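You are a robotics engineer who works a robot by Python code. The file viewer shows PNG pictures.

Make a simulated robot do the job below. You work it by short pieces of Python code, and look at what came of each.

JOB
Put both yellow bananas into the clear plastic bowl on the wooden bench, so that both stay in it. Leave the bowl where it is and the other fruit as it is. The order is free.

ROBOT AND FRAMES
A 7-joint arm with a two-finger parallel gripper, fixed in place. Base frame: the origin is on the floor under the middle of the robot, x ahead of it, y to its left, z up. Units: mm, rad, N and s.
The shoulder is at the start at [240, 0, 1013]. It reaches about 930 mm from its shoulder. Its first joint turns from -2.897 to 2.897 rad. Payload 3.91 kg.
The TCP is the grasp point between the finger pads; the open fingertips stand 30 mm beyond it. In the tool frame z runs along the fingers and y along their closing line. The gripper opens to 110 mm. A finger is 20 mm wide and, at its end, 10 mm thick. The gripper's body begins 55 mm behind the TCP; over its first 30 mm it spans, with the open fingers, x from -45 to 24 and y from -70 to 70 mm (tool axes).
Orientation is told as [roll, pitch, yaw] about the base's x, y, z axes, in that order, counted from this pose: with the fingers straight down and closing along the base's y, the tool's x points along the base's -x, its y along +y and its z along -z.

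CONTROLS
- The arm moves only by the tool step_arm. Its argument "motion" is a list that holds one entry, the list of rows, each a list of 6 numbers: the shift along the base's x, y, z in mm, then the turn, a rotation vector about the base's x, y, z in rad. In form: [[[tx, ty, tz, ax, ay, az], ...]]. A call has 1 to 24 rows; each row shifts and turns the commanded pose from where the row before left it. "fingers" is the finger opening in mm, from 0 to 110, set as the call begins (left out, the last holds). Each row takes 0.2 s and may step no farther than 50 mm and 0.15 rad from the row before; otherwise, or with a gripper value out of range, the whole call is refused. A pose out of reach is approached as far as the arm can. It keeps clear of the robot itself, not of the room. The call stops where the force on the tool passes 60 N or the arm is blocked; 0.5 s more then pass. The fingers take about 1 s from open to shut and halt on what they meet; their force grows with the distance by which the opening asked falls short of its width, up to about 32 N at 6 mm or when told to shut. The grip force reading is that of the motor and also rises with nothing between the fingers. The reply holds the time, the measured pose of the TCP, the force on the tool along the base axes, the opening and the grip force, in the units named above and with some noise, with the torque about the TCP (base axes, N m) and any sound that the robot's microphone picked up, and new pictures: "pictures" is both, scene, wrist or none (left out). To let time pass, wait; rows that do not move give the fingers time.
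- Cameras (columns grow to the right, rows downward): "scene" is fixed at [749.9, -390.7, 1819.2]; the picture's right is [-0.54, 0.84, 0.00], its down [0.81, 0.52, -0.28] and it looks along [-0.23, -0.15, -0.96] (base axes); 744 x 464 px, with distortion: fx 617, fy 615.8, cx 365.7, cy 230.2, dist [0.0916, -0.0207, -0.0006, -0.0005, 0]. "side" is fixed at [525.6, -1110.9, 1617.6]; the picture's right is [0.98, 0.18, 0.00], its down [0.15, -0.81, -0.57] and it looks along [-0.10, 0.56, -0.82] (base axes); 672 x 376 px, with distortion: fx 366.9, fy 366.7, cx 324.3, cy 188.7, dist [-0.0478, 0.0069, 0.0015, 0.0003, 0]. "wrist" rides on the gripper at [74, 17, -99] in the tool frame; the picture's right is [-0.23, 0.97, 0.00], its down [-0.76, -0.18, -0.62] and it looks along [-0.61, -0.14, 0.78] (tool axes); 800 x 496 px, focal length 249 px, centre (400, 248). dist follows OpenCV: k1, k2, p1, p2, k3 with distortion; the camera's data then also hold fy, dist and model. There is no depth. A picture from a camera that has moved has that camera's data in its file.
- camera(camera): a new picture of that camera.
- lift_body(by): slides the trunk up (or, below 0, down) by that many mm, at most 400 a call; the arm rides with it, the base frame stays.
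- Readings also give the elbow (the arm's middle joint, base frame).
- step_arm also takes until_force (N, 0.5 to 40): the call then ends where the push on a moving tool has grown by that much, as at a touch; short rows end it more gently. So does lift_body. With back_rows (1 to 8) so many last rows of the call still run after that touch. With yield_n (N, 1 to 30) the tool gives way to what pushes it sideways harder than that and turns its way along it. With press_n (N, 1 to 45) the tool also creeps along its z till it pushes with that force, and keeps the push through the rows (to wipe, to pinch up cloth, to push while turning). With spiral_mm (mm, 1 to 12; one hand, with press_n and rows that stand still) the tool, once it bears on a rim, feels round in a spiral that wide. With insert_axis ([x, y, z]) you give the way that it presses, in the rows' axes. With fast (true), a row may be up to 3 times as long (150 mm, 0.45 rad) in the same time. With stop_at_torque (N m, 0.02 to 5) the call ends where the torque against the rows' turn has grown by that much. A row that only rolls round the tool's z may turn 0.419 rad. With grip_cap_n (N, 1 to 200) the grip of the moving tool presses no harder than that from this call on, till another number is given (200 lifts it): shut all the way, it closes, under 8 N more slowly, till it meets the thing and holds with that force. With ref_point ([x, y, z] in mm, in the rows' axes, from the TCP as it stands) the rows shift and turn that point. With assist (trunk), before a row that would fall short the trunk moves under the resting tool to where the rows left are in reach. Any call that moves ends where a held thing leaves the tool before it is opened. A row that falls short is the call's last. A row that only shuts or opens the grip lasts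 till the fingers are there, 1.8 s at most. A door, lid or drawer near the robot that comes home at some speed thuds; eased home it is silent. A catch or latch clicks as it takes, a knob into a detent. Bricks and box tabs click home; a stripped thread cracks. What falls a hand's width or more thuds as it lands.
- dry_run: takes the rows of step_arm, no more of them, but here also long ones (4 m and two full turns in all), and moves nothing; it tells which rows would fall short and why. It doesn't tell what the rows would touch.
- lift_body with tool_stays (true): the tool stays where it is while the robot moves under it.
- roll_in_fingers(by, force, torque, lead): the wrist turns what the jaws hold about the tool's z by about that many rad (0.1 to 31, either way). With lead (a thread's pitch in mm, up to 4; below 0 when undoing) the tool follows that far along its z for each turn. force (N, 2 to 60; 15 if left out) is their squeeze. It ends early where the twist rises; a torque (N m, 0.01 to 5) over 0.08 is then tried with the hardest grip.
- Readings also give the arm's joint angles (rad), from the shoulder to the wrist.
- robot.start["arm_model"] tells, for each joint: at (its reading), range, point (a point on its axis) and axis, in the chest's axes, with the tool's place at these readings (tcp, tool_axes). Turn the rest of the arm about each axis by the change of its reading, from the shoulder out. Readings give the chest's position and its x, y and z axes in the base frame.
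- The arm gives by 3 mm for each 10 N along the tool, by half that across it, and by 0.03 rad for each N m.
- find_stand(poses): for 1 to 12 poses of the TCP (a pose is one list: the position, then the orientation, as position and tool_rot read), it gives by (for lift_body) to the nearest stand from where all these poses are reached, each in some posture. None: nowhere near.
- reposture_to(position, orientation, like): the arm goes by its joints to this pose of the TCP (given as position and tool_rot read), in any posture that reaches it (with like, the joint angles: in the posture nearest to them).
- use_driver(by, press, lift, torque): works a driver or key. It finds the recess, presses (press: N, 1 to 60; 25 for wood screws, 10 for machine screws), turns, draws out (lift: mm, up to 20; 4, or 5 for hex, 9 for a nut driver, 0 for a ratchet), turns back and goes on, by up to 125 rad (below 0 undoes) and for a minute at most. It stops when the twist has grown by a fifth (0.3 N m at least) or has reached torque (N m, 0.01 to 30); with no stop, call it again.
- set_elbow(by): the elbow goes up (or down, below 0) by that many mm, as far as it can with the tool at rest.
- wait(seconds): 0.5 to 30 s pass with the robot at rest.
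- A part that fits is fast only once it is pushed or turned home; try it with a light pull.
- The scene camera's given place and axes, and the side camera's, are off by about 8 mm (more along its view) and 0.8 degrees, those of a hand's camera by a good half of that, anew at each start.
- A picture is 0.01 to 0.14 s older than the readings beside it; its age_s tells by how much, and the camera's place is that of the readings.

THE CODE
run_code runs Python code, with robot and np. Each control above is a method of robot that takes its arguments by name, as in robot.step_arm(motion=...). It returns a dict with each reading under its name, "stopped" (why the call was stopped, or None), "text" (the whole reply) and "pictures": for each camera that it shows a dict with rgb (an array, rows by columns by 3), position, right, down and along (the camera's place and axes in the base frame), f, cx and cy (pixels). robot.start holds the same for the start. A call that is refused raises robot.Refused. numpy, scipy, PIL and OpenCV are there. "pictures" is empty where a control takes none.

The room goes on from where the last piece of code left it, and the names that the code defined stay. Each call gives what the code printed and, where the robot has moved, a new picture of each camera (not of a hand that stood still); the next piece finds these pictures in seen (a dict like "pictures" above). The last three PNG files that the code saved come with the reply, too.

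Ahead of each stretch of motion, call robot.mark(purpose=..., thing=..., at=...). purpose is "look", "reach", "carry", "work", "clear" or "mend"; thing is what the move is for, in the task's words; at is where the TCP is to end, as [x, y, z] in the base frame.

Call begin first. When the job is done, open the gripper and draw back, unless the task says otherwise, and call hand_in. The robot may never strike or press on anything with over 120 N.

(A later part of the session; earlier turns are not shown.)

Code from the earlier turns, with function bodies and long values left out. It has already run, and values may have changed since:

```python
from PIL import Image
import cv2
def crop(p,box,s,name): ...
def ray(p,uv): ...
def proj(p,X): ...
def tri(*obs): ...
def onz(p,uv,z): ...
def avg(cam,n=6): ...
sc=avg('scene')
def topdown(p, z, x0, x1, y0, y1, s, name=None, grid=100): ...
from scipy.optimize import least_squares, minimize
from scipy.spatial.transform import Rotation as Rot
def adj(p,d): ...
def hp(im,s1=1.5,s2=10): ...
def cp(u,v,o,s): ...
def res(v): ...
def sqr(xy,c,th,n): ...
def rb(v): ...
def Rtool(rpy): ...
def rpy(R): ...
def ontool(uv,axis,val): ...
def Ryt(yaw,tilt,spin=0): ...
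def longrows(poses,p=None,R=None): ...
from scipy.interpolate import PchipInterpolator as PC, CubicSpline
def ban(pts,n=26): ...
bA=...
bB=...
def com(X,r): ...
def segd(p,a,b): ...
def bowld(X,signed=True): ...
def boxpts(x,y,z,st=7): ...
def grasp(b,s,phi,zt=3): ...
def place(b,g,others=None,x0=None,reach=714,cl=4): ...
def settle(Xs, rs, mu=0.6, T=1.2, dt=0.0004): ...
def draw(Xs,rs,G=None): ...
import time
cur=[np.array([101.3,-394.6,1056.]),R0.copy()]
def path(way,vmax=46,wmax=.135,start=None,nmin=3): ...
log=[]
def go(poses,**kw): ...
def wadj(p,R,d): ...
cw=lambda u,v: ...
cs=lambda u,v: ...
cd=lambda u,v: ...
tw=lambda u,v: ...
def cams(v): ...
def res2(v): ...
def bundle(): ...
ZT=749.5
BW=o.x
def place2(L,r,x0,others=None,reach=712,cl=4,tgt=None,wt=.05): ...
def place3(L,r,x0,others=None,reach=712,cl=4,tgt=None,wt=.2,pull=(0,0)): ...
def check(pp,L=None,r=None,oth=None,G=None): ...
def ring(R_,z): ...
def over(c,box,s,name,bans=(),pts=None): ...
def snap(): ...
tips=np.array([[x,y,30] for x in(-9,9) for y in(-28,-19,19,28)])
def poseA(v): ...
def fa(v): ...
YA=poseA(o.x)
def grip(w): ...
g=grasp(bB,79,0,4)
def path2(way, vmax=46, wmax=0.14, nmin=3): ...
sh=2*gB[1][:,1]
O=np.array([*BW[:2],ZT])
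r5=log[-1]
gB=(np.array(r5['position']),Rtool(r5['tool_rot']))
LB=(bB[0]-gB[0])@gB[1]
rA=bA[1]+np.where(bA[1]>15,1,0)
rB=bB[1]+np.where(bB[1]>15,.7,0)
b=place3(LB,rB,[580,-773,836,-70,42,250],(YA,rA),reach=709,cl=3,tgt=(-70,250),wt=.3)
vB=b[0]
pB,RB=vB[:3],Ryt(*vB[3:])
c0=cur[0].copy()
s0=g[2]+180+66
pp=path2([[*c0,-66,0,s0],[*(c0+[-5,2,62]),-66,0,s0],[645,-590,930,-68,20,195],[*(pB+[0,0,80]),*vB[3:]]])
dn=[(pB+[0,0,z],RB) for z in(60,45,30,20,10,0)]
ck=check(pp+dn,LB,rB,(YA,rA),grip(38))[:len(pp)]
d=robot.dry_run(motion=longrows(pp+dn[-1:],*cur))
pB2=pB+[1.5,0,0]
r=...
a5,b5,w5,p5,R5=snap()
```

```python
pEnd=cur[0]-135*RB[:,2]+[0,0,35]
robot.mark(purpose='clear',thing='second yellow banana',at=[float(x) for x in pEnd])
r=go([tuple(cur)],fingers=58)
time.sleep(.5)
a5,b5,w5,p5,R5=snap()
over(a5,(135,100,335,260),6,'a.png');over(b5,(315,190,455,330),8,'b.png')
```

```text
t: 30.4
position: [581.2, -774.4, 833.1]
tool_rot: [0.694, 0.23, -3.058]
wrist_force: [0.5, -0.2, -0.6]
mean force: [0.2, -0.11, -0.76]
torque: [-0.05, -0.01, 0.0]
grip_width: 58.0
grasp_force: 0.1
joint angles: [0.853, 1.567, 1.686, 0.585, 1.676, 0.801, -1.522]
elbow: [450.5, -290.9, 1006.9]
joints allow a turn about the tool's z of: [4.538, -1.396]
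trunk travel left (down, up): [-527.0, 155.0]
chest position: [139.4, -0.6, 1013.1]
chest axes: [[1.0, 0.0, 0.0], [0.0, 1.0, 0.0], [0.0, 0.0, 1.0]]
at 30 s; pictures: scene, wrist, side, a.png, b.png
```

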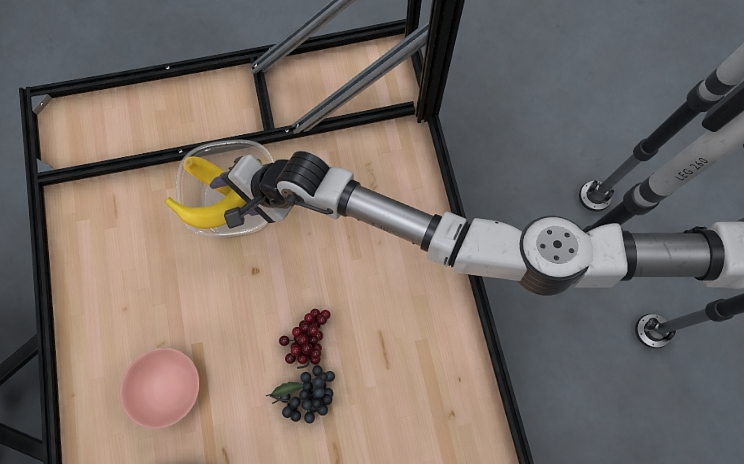

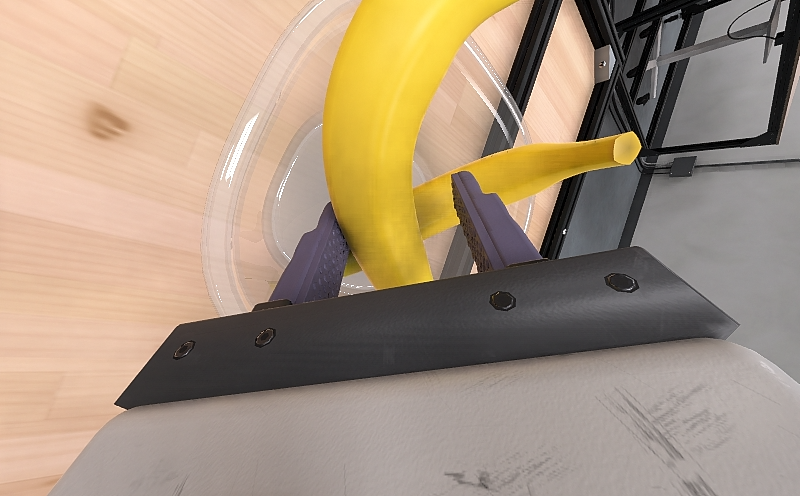

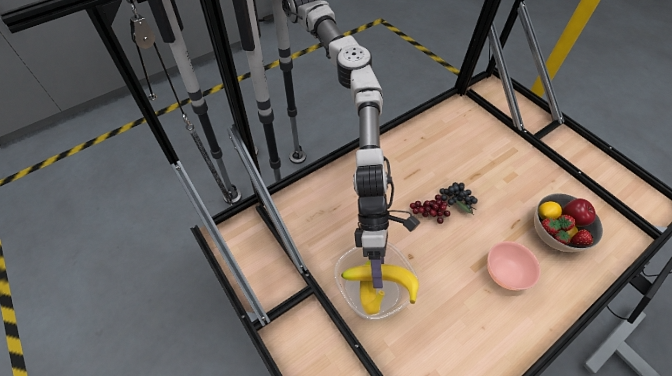

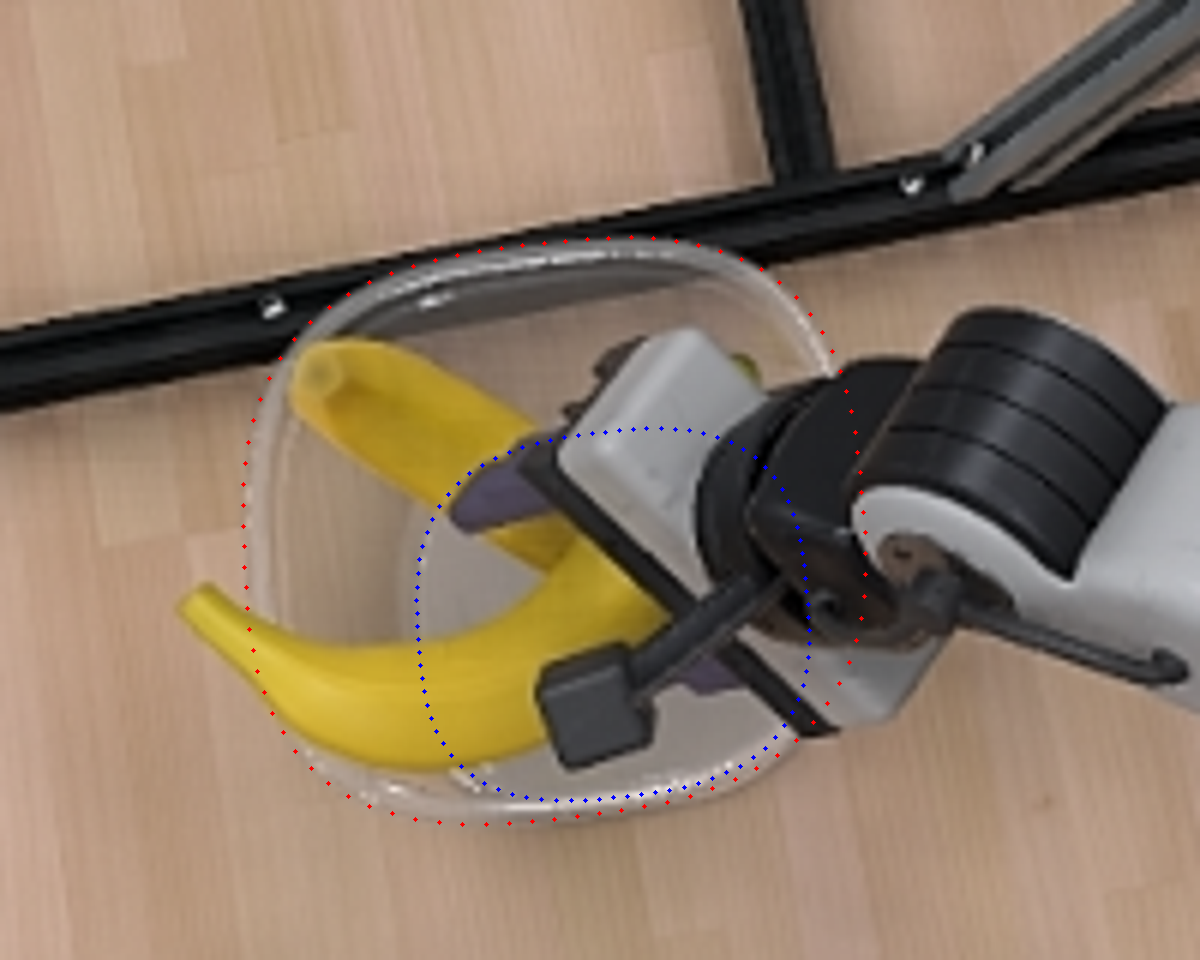

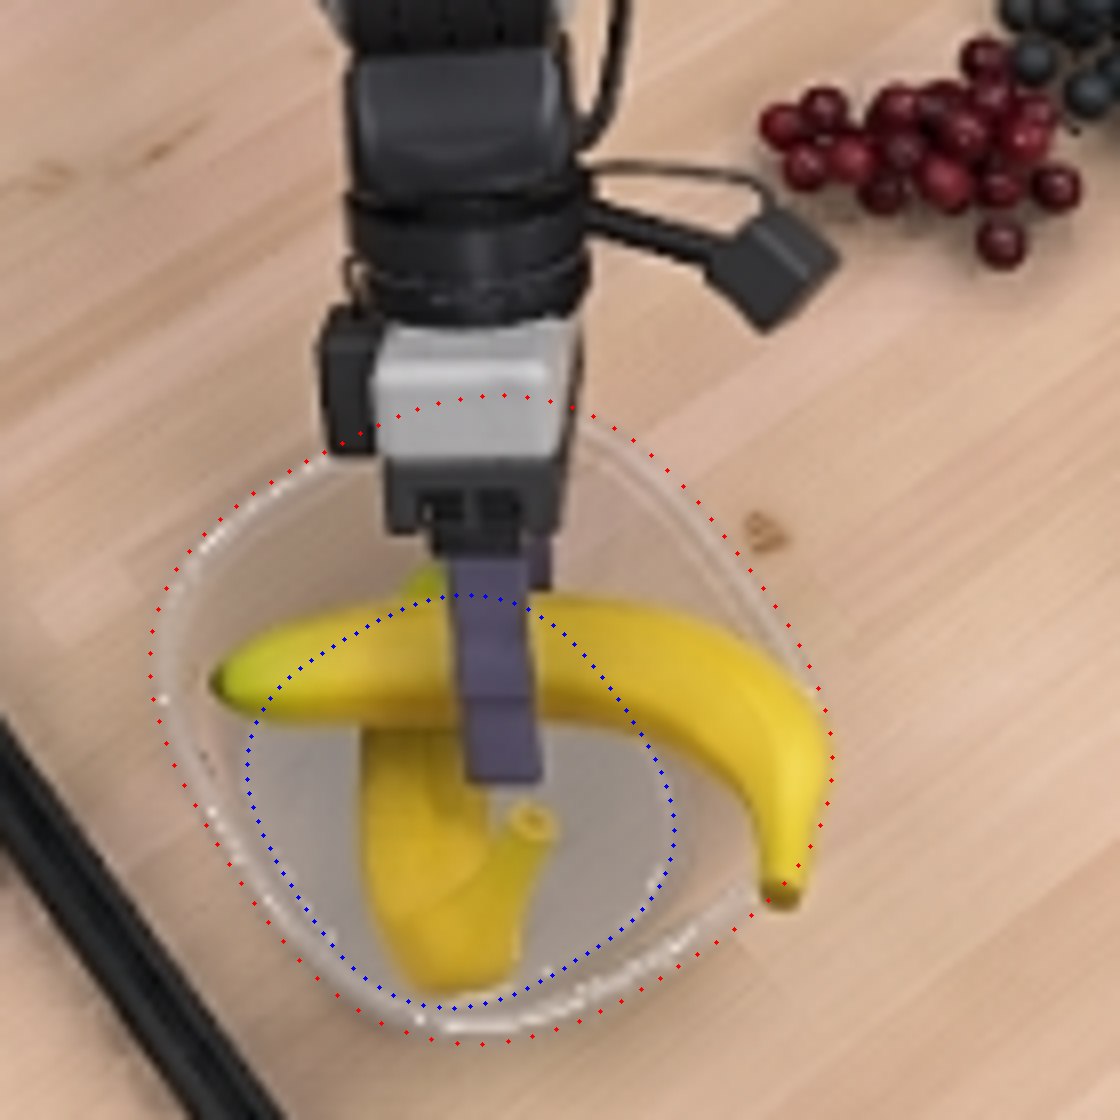

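```python
c0=cur[0].copy();z=RB[:,2]
pp=[(c0-d*z+[0,0,u],RB) for d,u in[(4,0),(10,0),(17,0),(25,0),(35,1),(48,5),(66,12),(90,21),(114,29),(129,33),(135,35)]]
ck=check(pp,oth=(YA,rA),G=grip(58))
if ck[:,4].min()>4:
    r=go(pp)
    a6,b6,w6,p6,R6=snap()
    over(a6,(135,100,335,260),6,'a.png');over(b6,(315,190,455,330),8,'b.png')
```

```text
[[ 579.9 -771.1  835.4  707.1    5.5  151.3    5.4]
 [ 578.6 -767.4  839.9  702.9    5.5  153.     8.7]
 [ 577.  -763.   845.1  698.2    5.5  155.    13.3]
 [ 575.1 -758.   851.1  692.8    5.5  157.2   19.6]
 [ 572.8 -751.8  859.6  686.1    6.7  160.5   29. ]
 [ 569.9 -743.6  873.3  677.6    9.5  166.    44.4]
 [ 565.7 -732.4  893.7  666.4   18.2  174.1   67.5]
 [ 560.2 -717.4  920.6  652.4   40.5  184.8   90.9]
 [ 554.7 -702.4  946.5  639.6   67.6  195.2  117.1]
 [ 551.3 -693.   961.7  632.    84.5  201.2  133.8]
 [ 549.9 -689.3  968.2  629.1   91.7  203.8  140.8]]
t: 33.1
position: [549.3, -689.6, 968.9]
tool_rot: [0.694, 0.23, -3.058]
wrist_force: [-0.2, -0.2, -0.4]
torque: [0.0, 0.0, -0.04]
grip_width: 58.0
grasp_force: 0.1
joint angles: [0.51, 1.826, 1.623, 1.227, 1.717, 0.991, -1.852]
elbow: [526.5, -201.4, 1099.8]
joints allow a turn about the tool's z of: [4.712, -1.222]
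trunk travel left (down, up): [-527.0, 155.0]
chest position: [139.4, 0.6, 1011.2]
chest axes: [[1.0, 0.0, -0.0001], [0.0, 1.0, 0.0001], [0.0001, -0.0001, 1.0]]
at 33 s; pictures: scene, wrist, side, a.png, b.png
```

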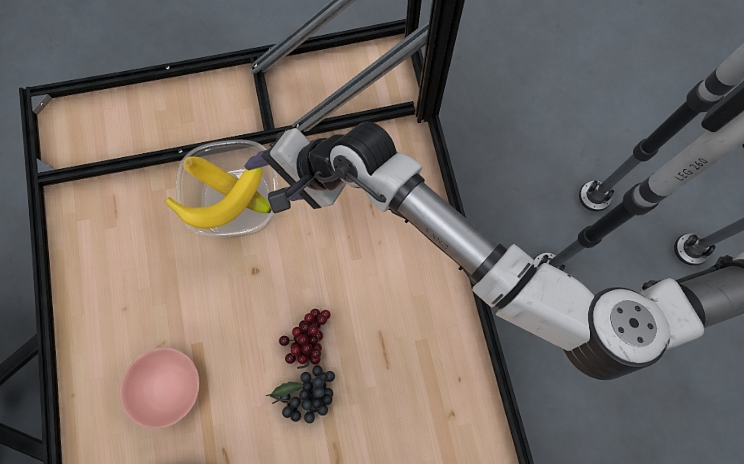

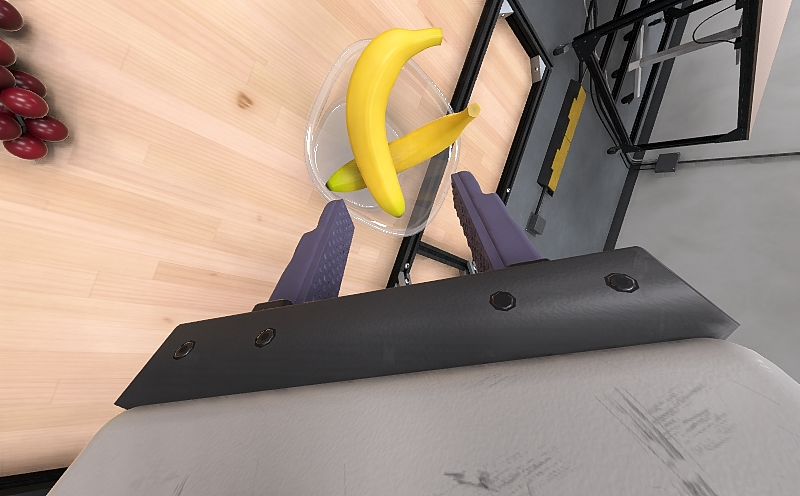

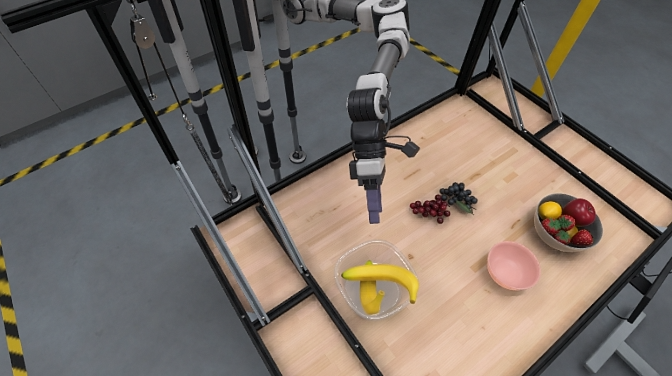

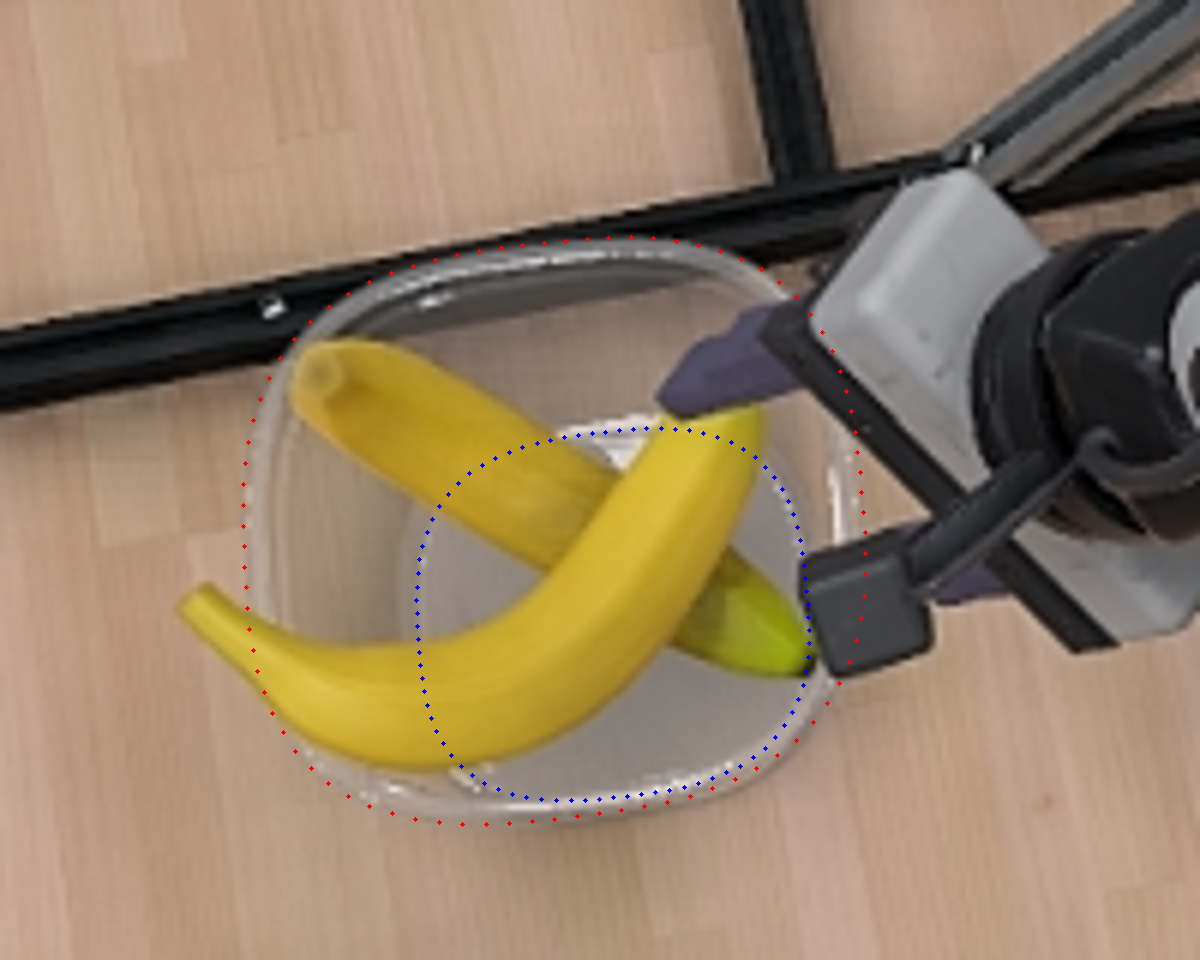

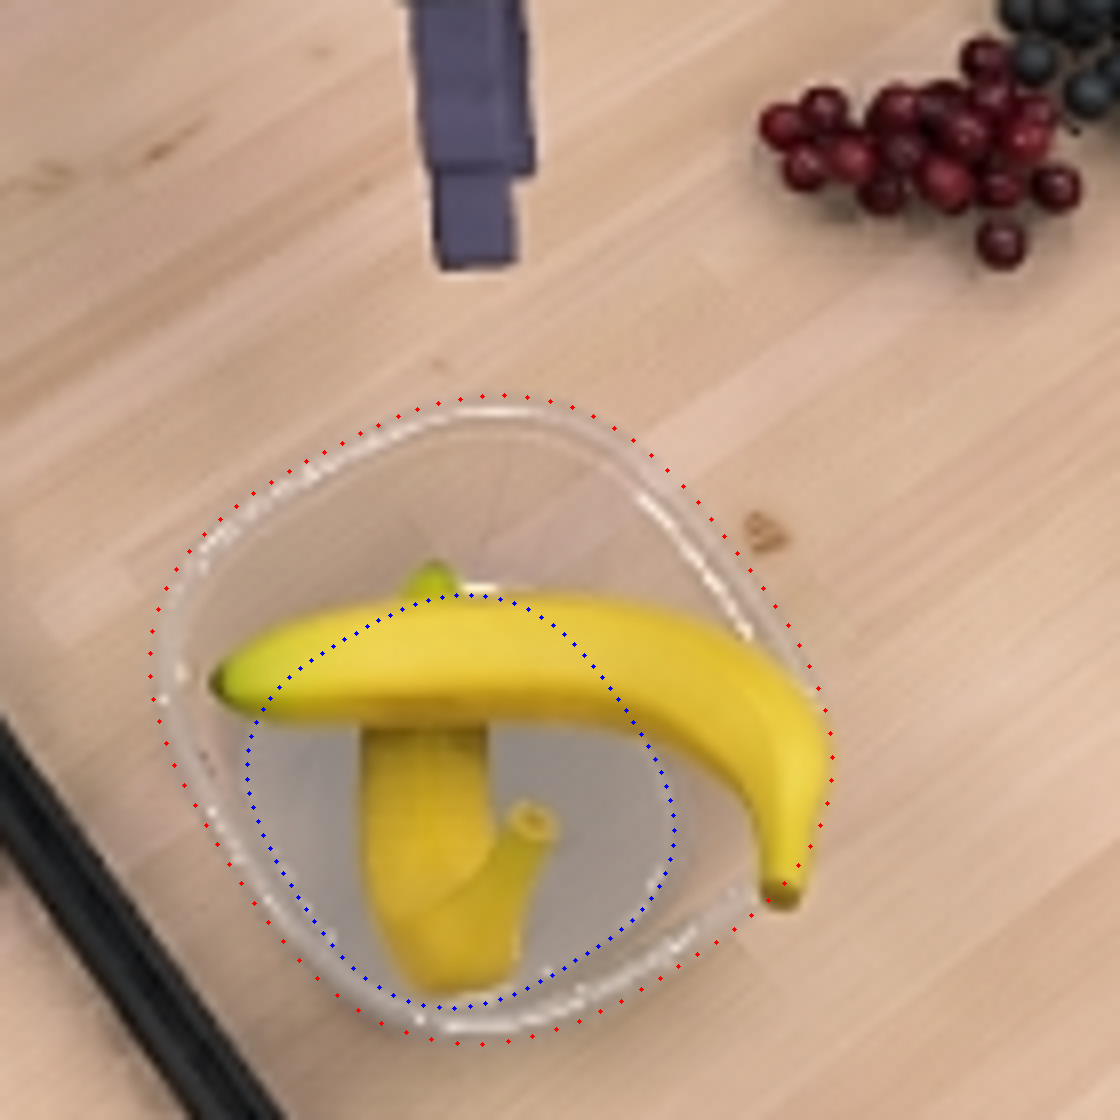

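```python
r=robot.wait(seconds=2);log.append(r)
a7,b7,w7,p7,R7=snap()
print('change',[int((np.abs(cv2.blur(x['rgb'].astype(float)-y['rgb'],(3,3))).max(2)>25).sum()) for x,y in((a6,a7),(b6,b7),(w6,w7))])
stem,e=tri((a7,cp(195,597,(135,100),6)),(b7,cp(780,897,(315,190),8)),(w7,(441,36)));tip,e2=tri((b7,cp(215,683,(315,190),8)),(a7,cp(740,360,(135,100),6)),(w7,(398,216)))
print(stem-O,e,tip-O,e2)
X0=LB@R5.T+p5
cl=[(a7,cp(u,v,(135,100),6)) for u,v in[(700,475),(630,585),(540,665),(420,707),(320,690)]]+[(b7,cp(u,v,(315,190),8)) for u,v in[(330,667),(470,660),(600,662),(720,710)]]+[(w7,np.array(u,float)) for u in[(381,180),(369,140),(367,100),(379,60)]]
poseB=lambda v:Rot.from_rotvec(v[3:]).apply(X0-X0.mean(0))+X0.mean(0)+v[:3]
def fb(v):
    X=poseB(v);D=CubicSpline(bB[2],X)(np.linspace(0,210,300));r=list(X[-1]+(X[-1]-X[-2])*.6-stem)+list(X[0]+(X[0]-X[1])*.6-tip)
    for c,u in cl:
        o,d=ray(c,u);r.append(np.linalg.norm(np.cross(D-o,d),axis=1).min())
    return r
o=least_squares(fb,np.zeros(6),x_scale=[1,1,1,.02,.02,.02]);YB=poseB(o.x);print(o.fun,'com',com(YB,rB)-O,'rim',BW[5]-ZT,'lowest',(YB[:,2]-rB).min()-ZT,'gap to A',(np.linalg.norm(YB[:,None]-YA,axis=2)-rB[:,None]-rA).min(),bowld(YB)-rB,sqr(YB[:,:2],BW[:2],BW[2],BW[3]))
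crop(w7,(280,10,500,250),5,'a.png');Image.fromarray(draw([YA,YB],[rA,rB])).save('b.png')
Image.fromarray(cv2.addWeighted(sc['rgb'],.5,a7['rgb'],.5,0)).resize((1488,928)).save('c.png')
```

```text
change [0, 0, 11]
[ 77.2 -54.9 118.9] [0.9, 0.6, 0.4] [-77.9   3.9  48.2] [0.4, 2.0, 1.8]
[-1.5 -1.2 -0.1 -0.2  0.7  0.1  2.   0.8  1.9  1.7  0.3  0.5  0.4  0.3
  1.7  1.2  1.9  0.3  2.3] com [19.4 11.2 72.1] rim 81.50687443365837 lowest 35.9411326909177 gap to A 0.05452506322316708 [ 1.4  3.1  7.2 12.  18.3 24.4 29.7 34.  37.4 37.9 34.5 29.3 24.2 19.6
 15.6 11.8  8.2  4.9  2.8  2.8  6.  10.1 15.1 20.7 25.4 29.3] [66.6 59.3 52.2 45.4 38.9 32.8 27.5 23.1 19.5 19.1 23.1 28.9 34.9 40.3
 45.3 50.1 54.9 59.5 63.9 67.6 70.8 73.9 77.1 80.6 84.6 89.3]
at 35 s; pictures: scene, wrist, side, a.png, b.png, c.png
```

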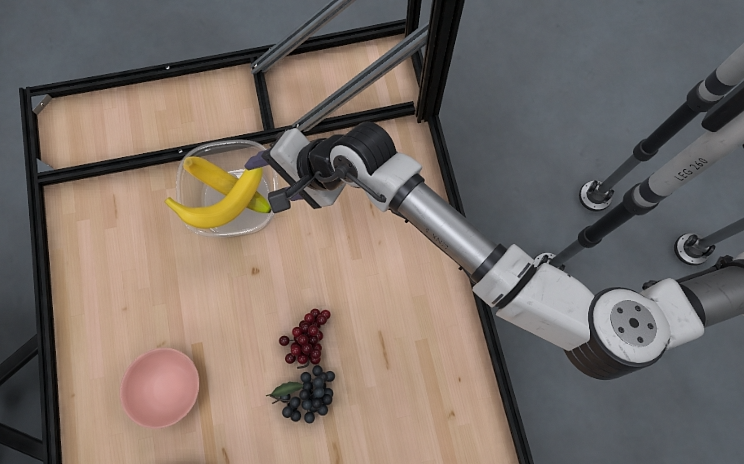

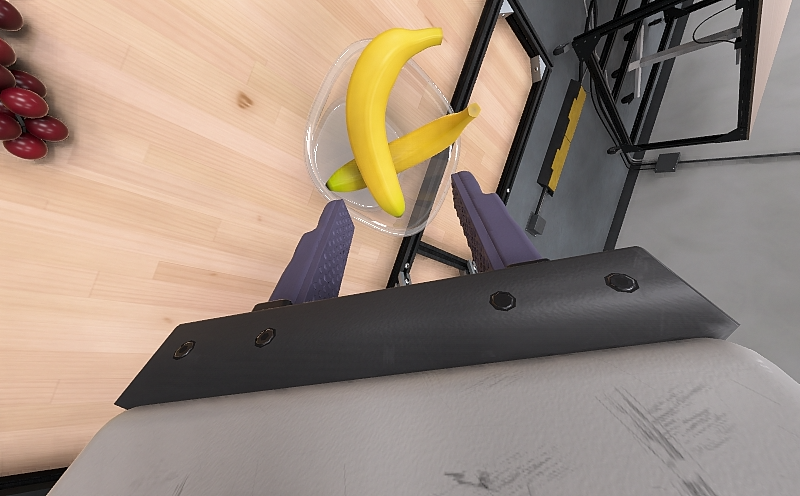

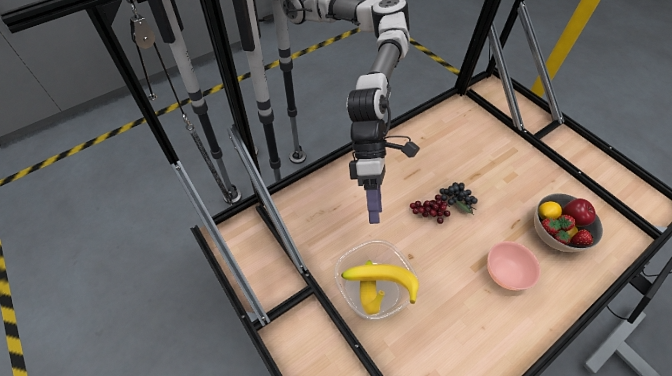

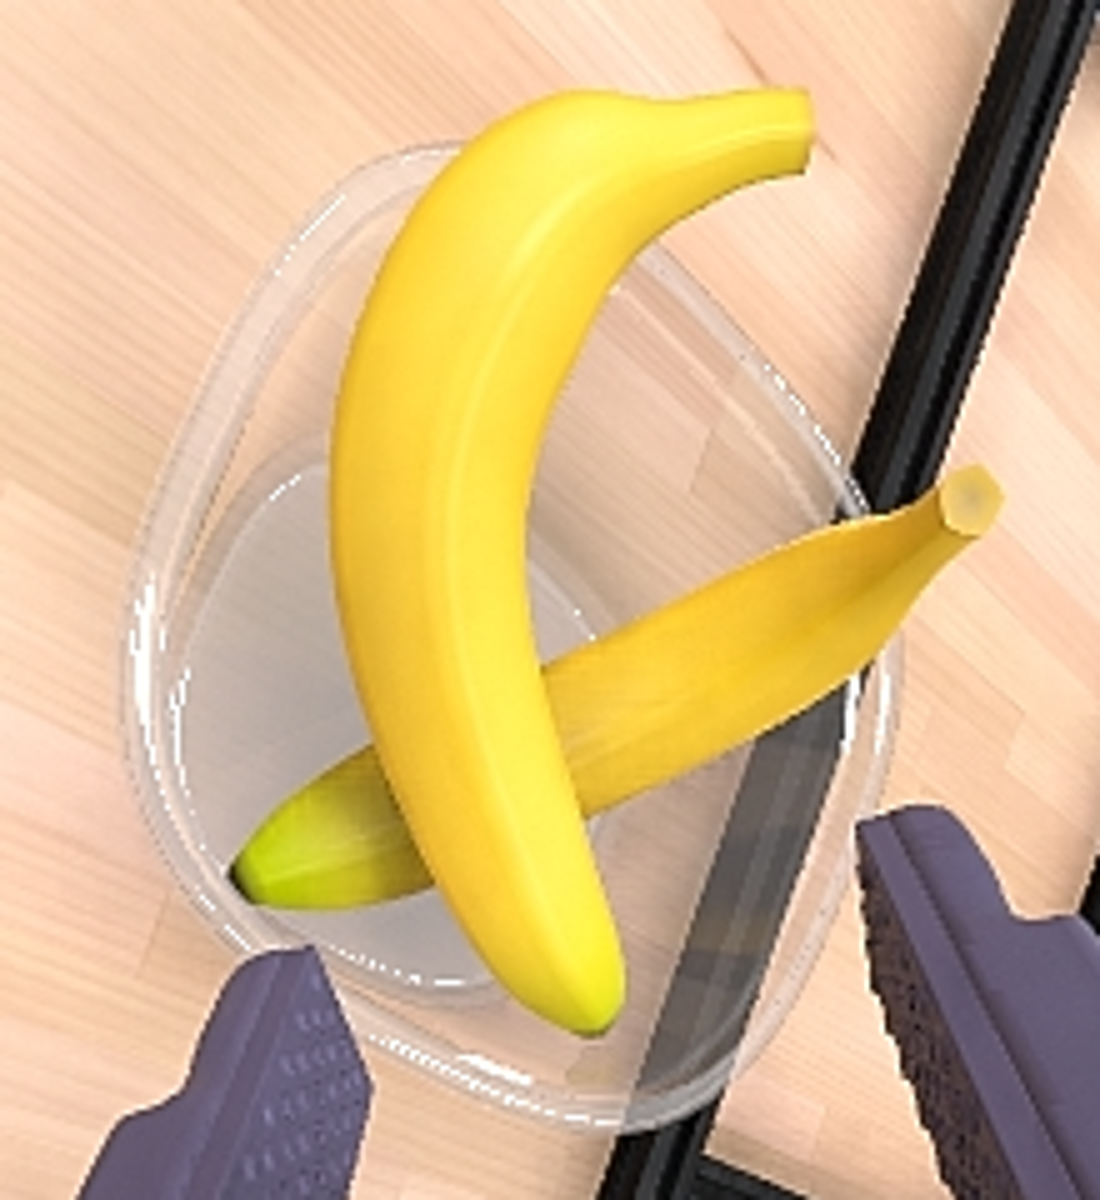

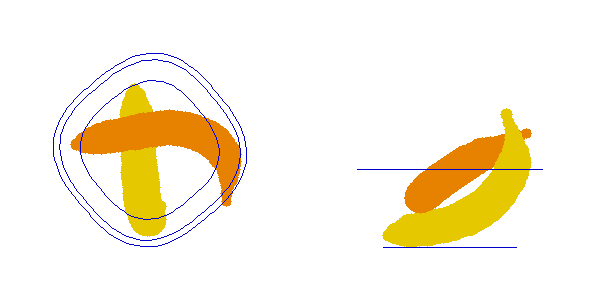

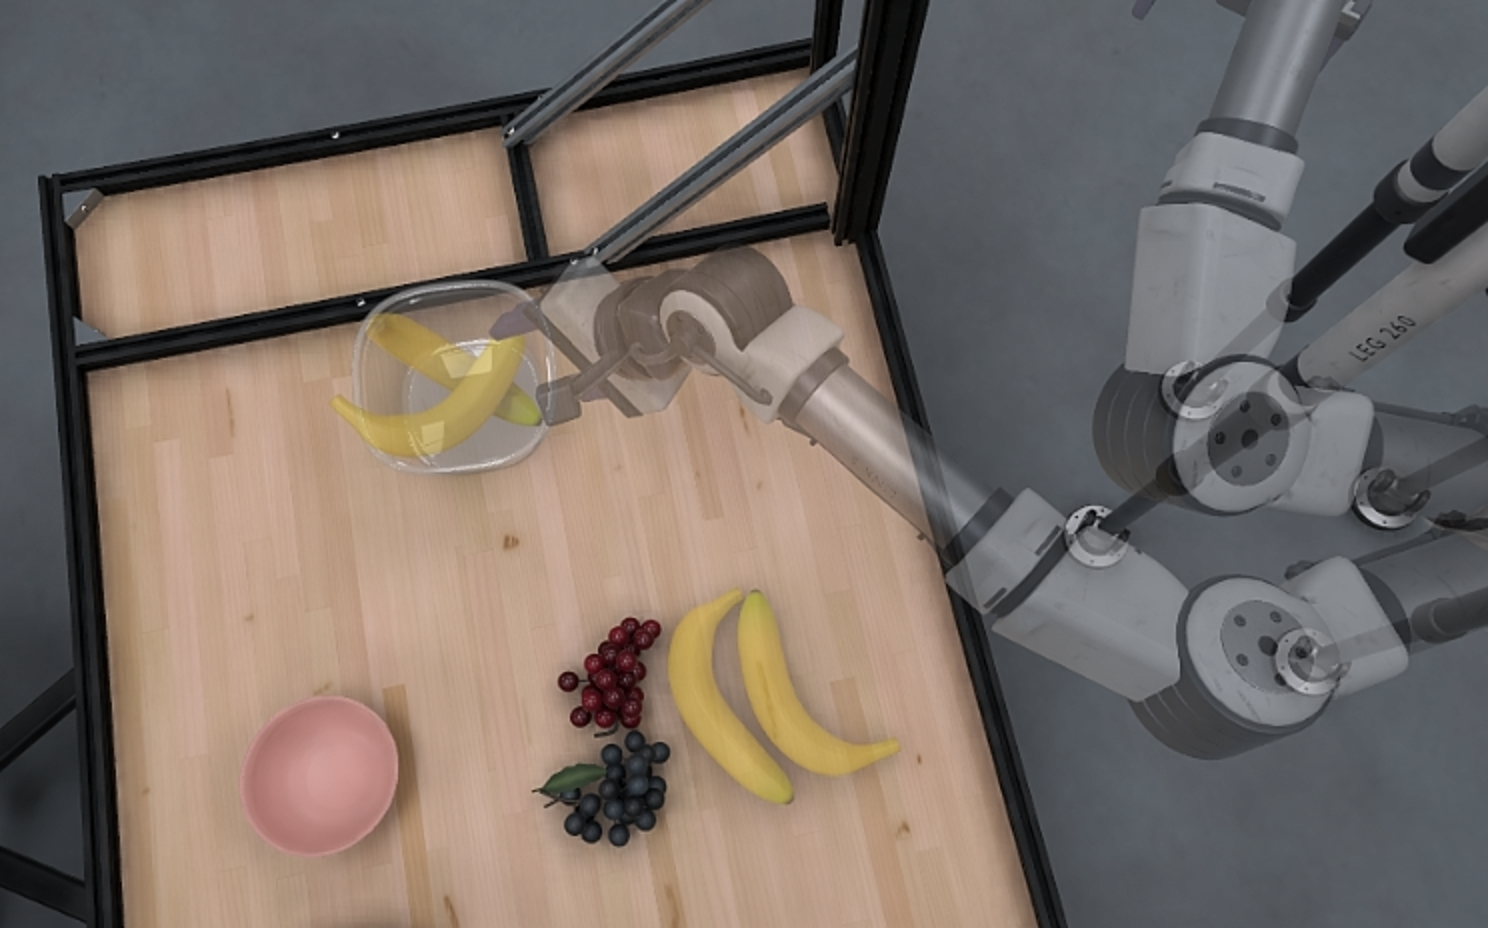

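Request:
hand_in()

```text
Handed in.
```

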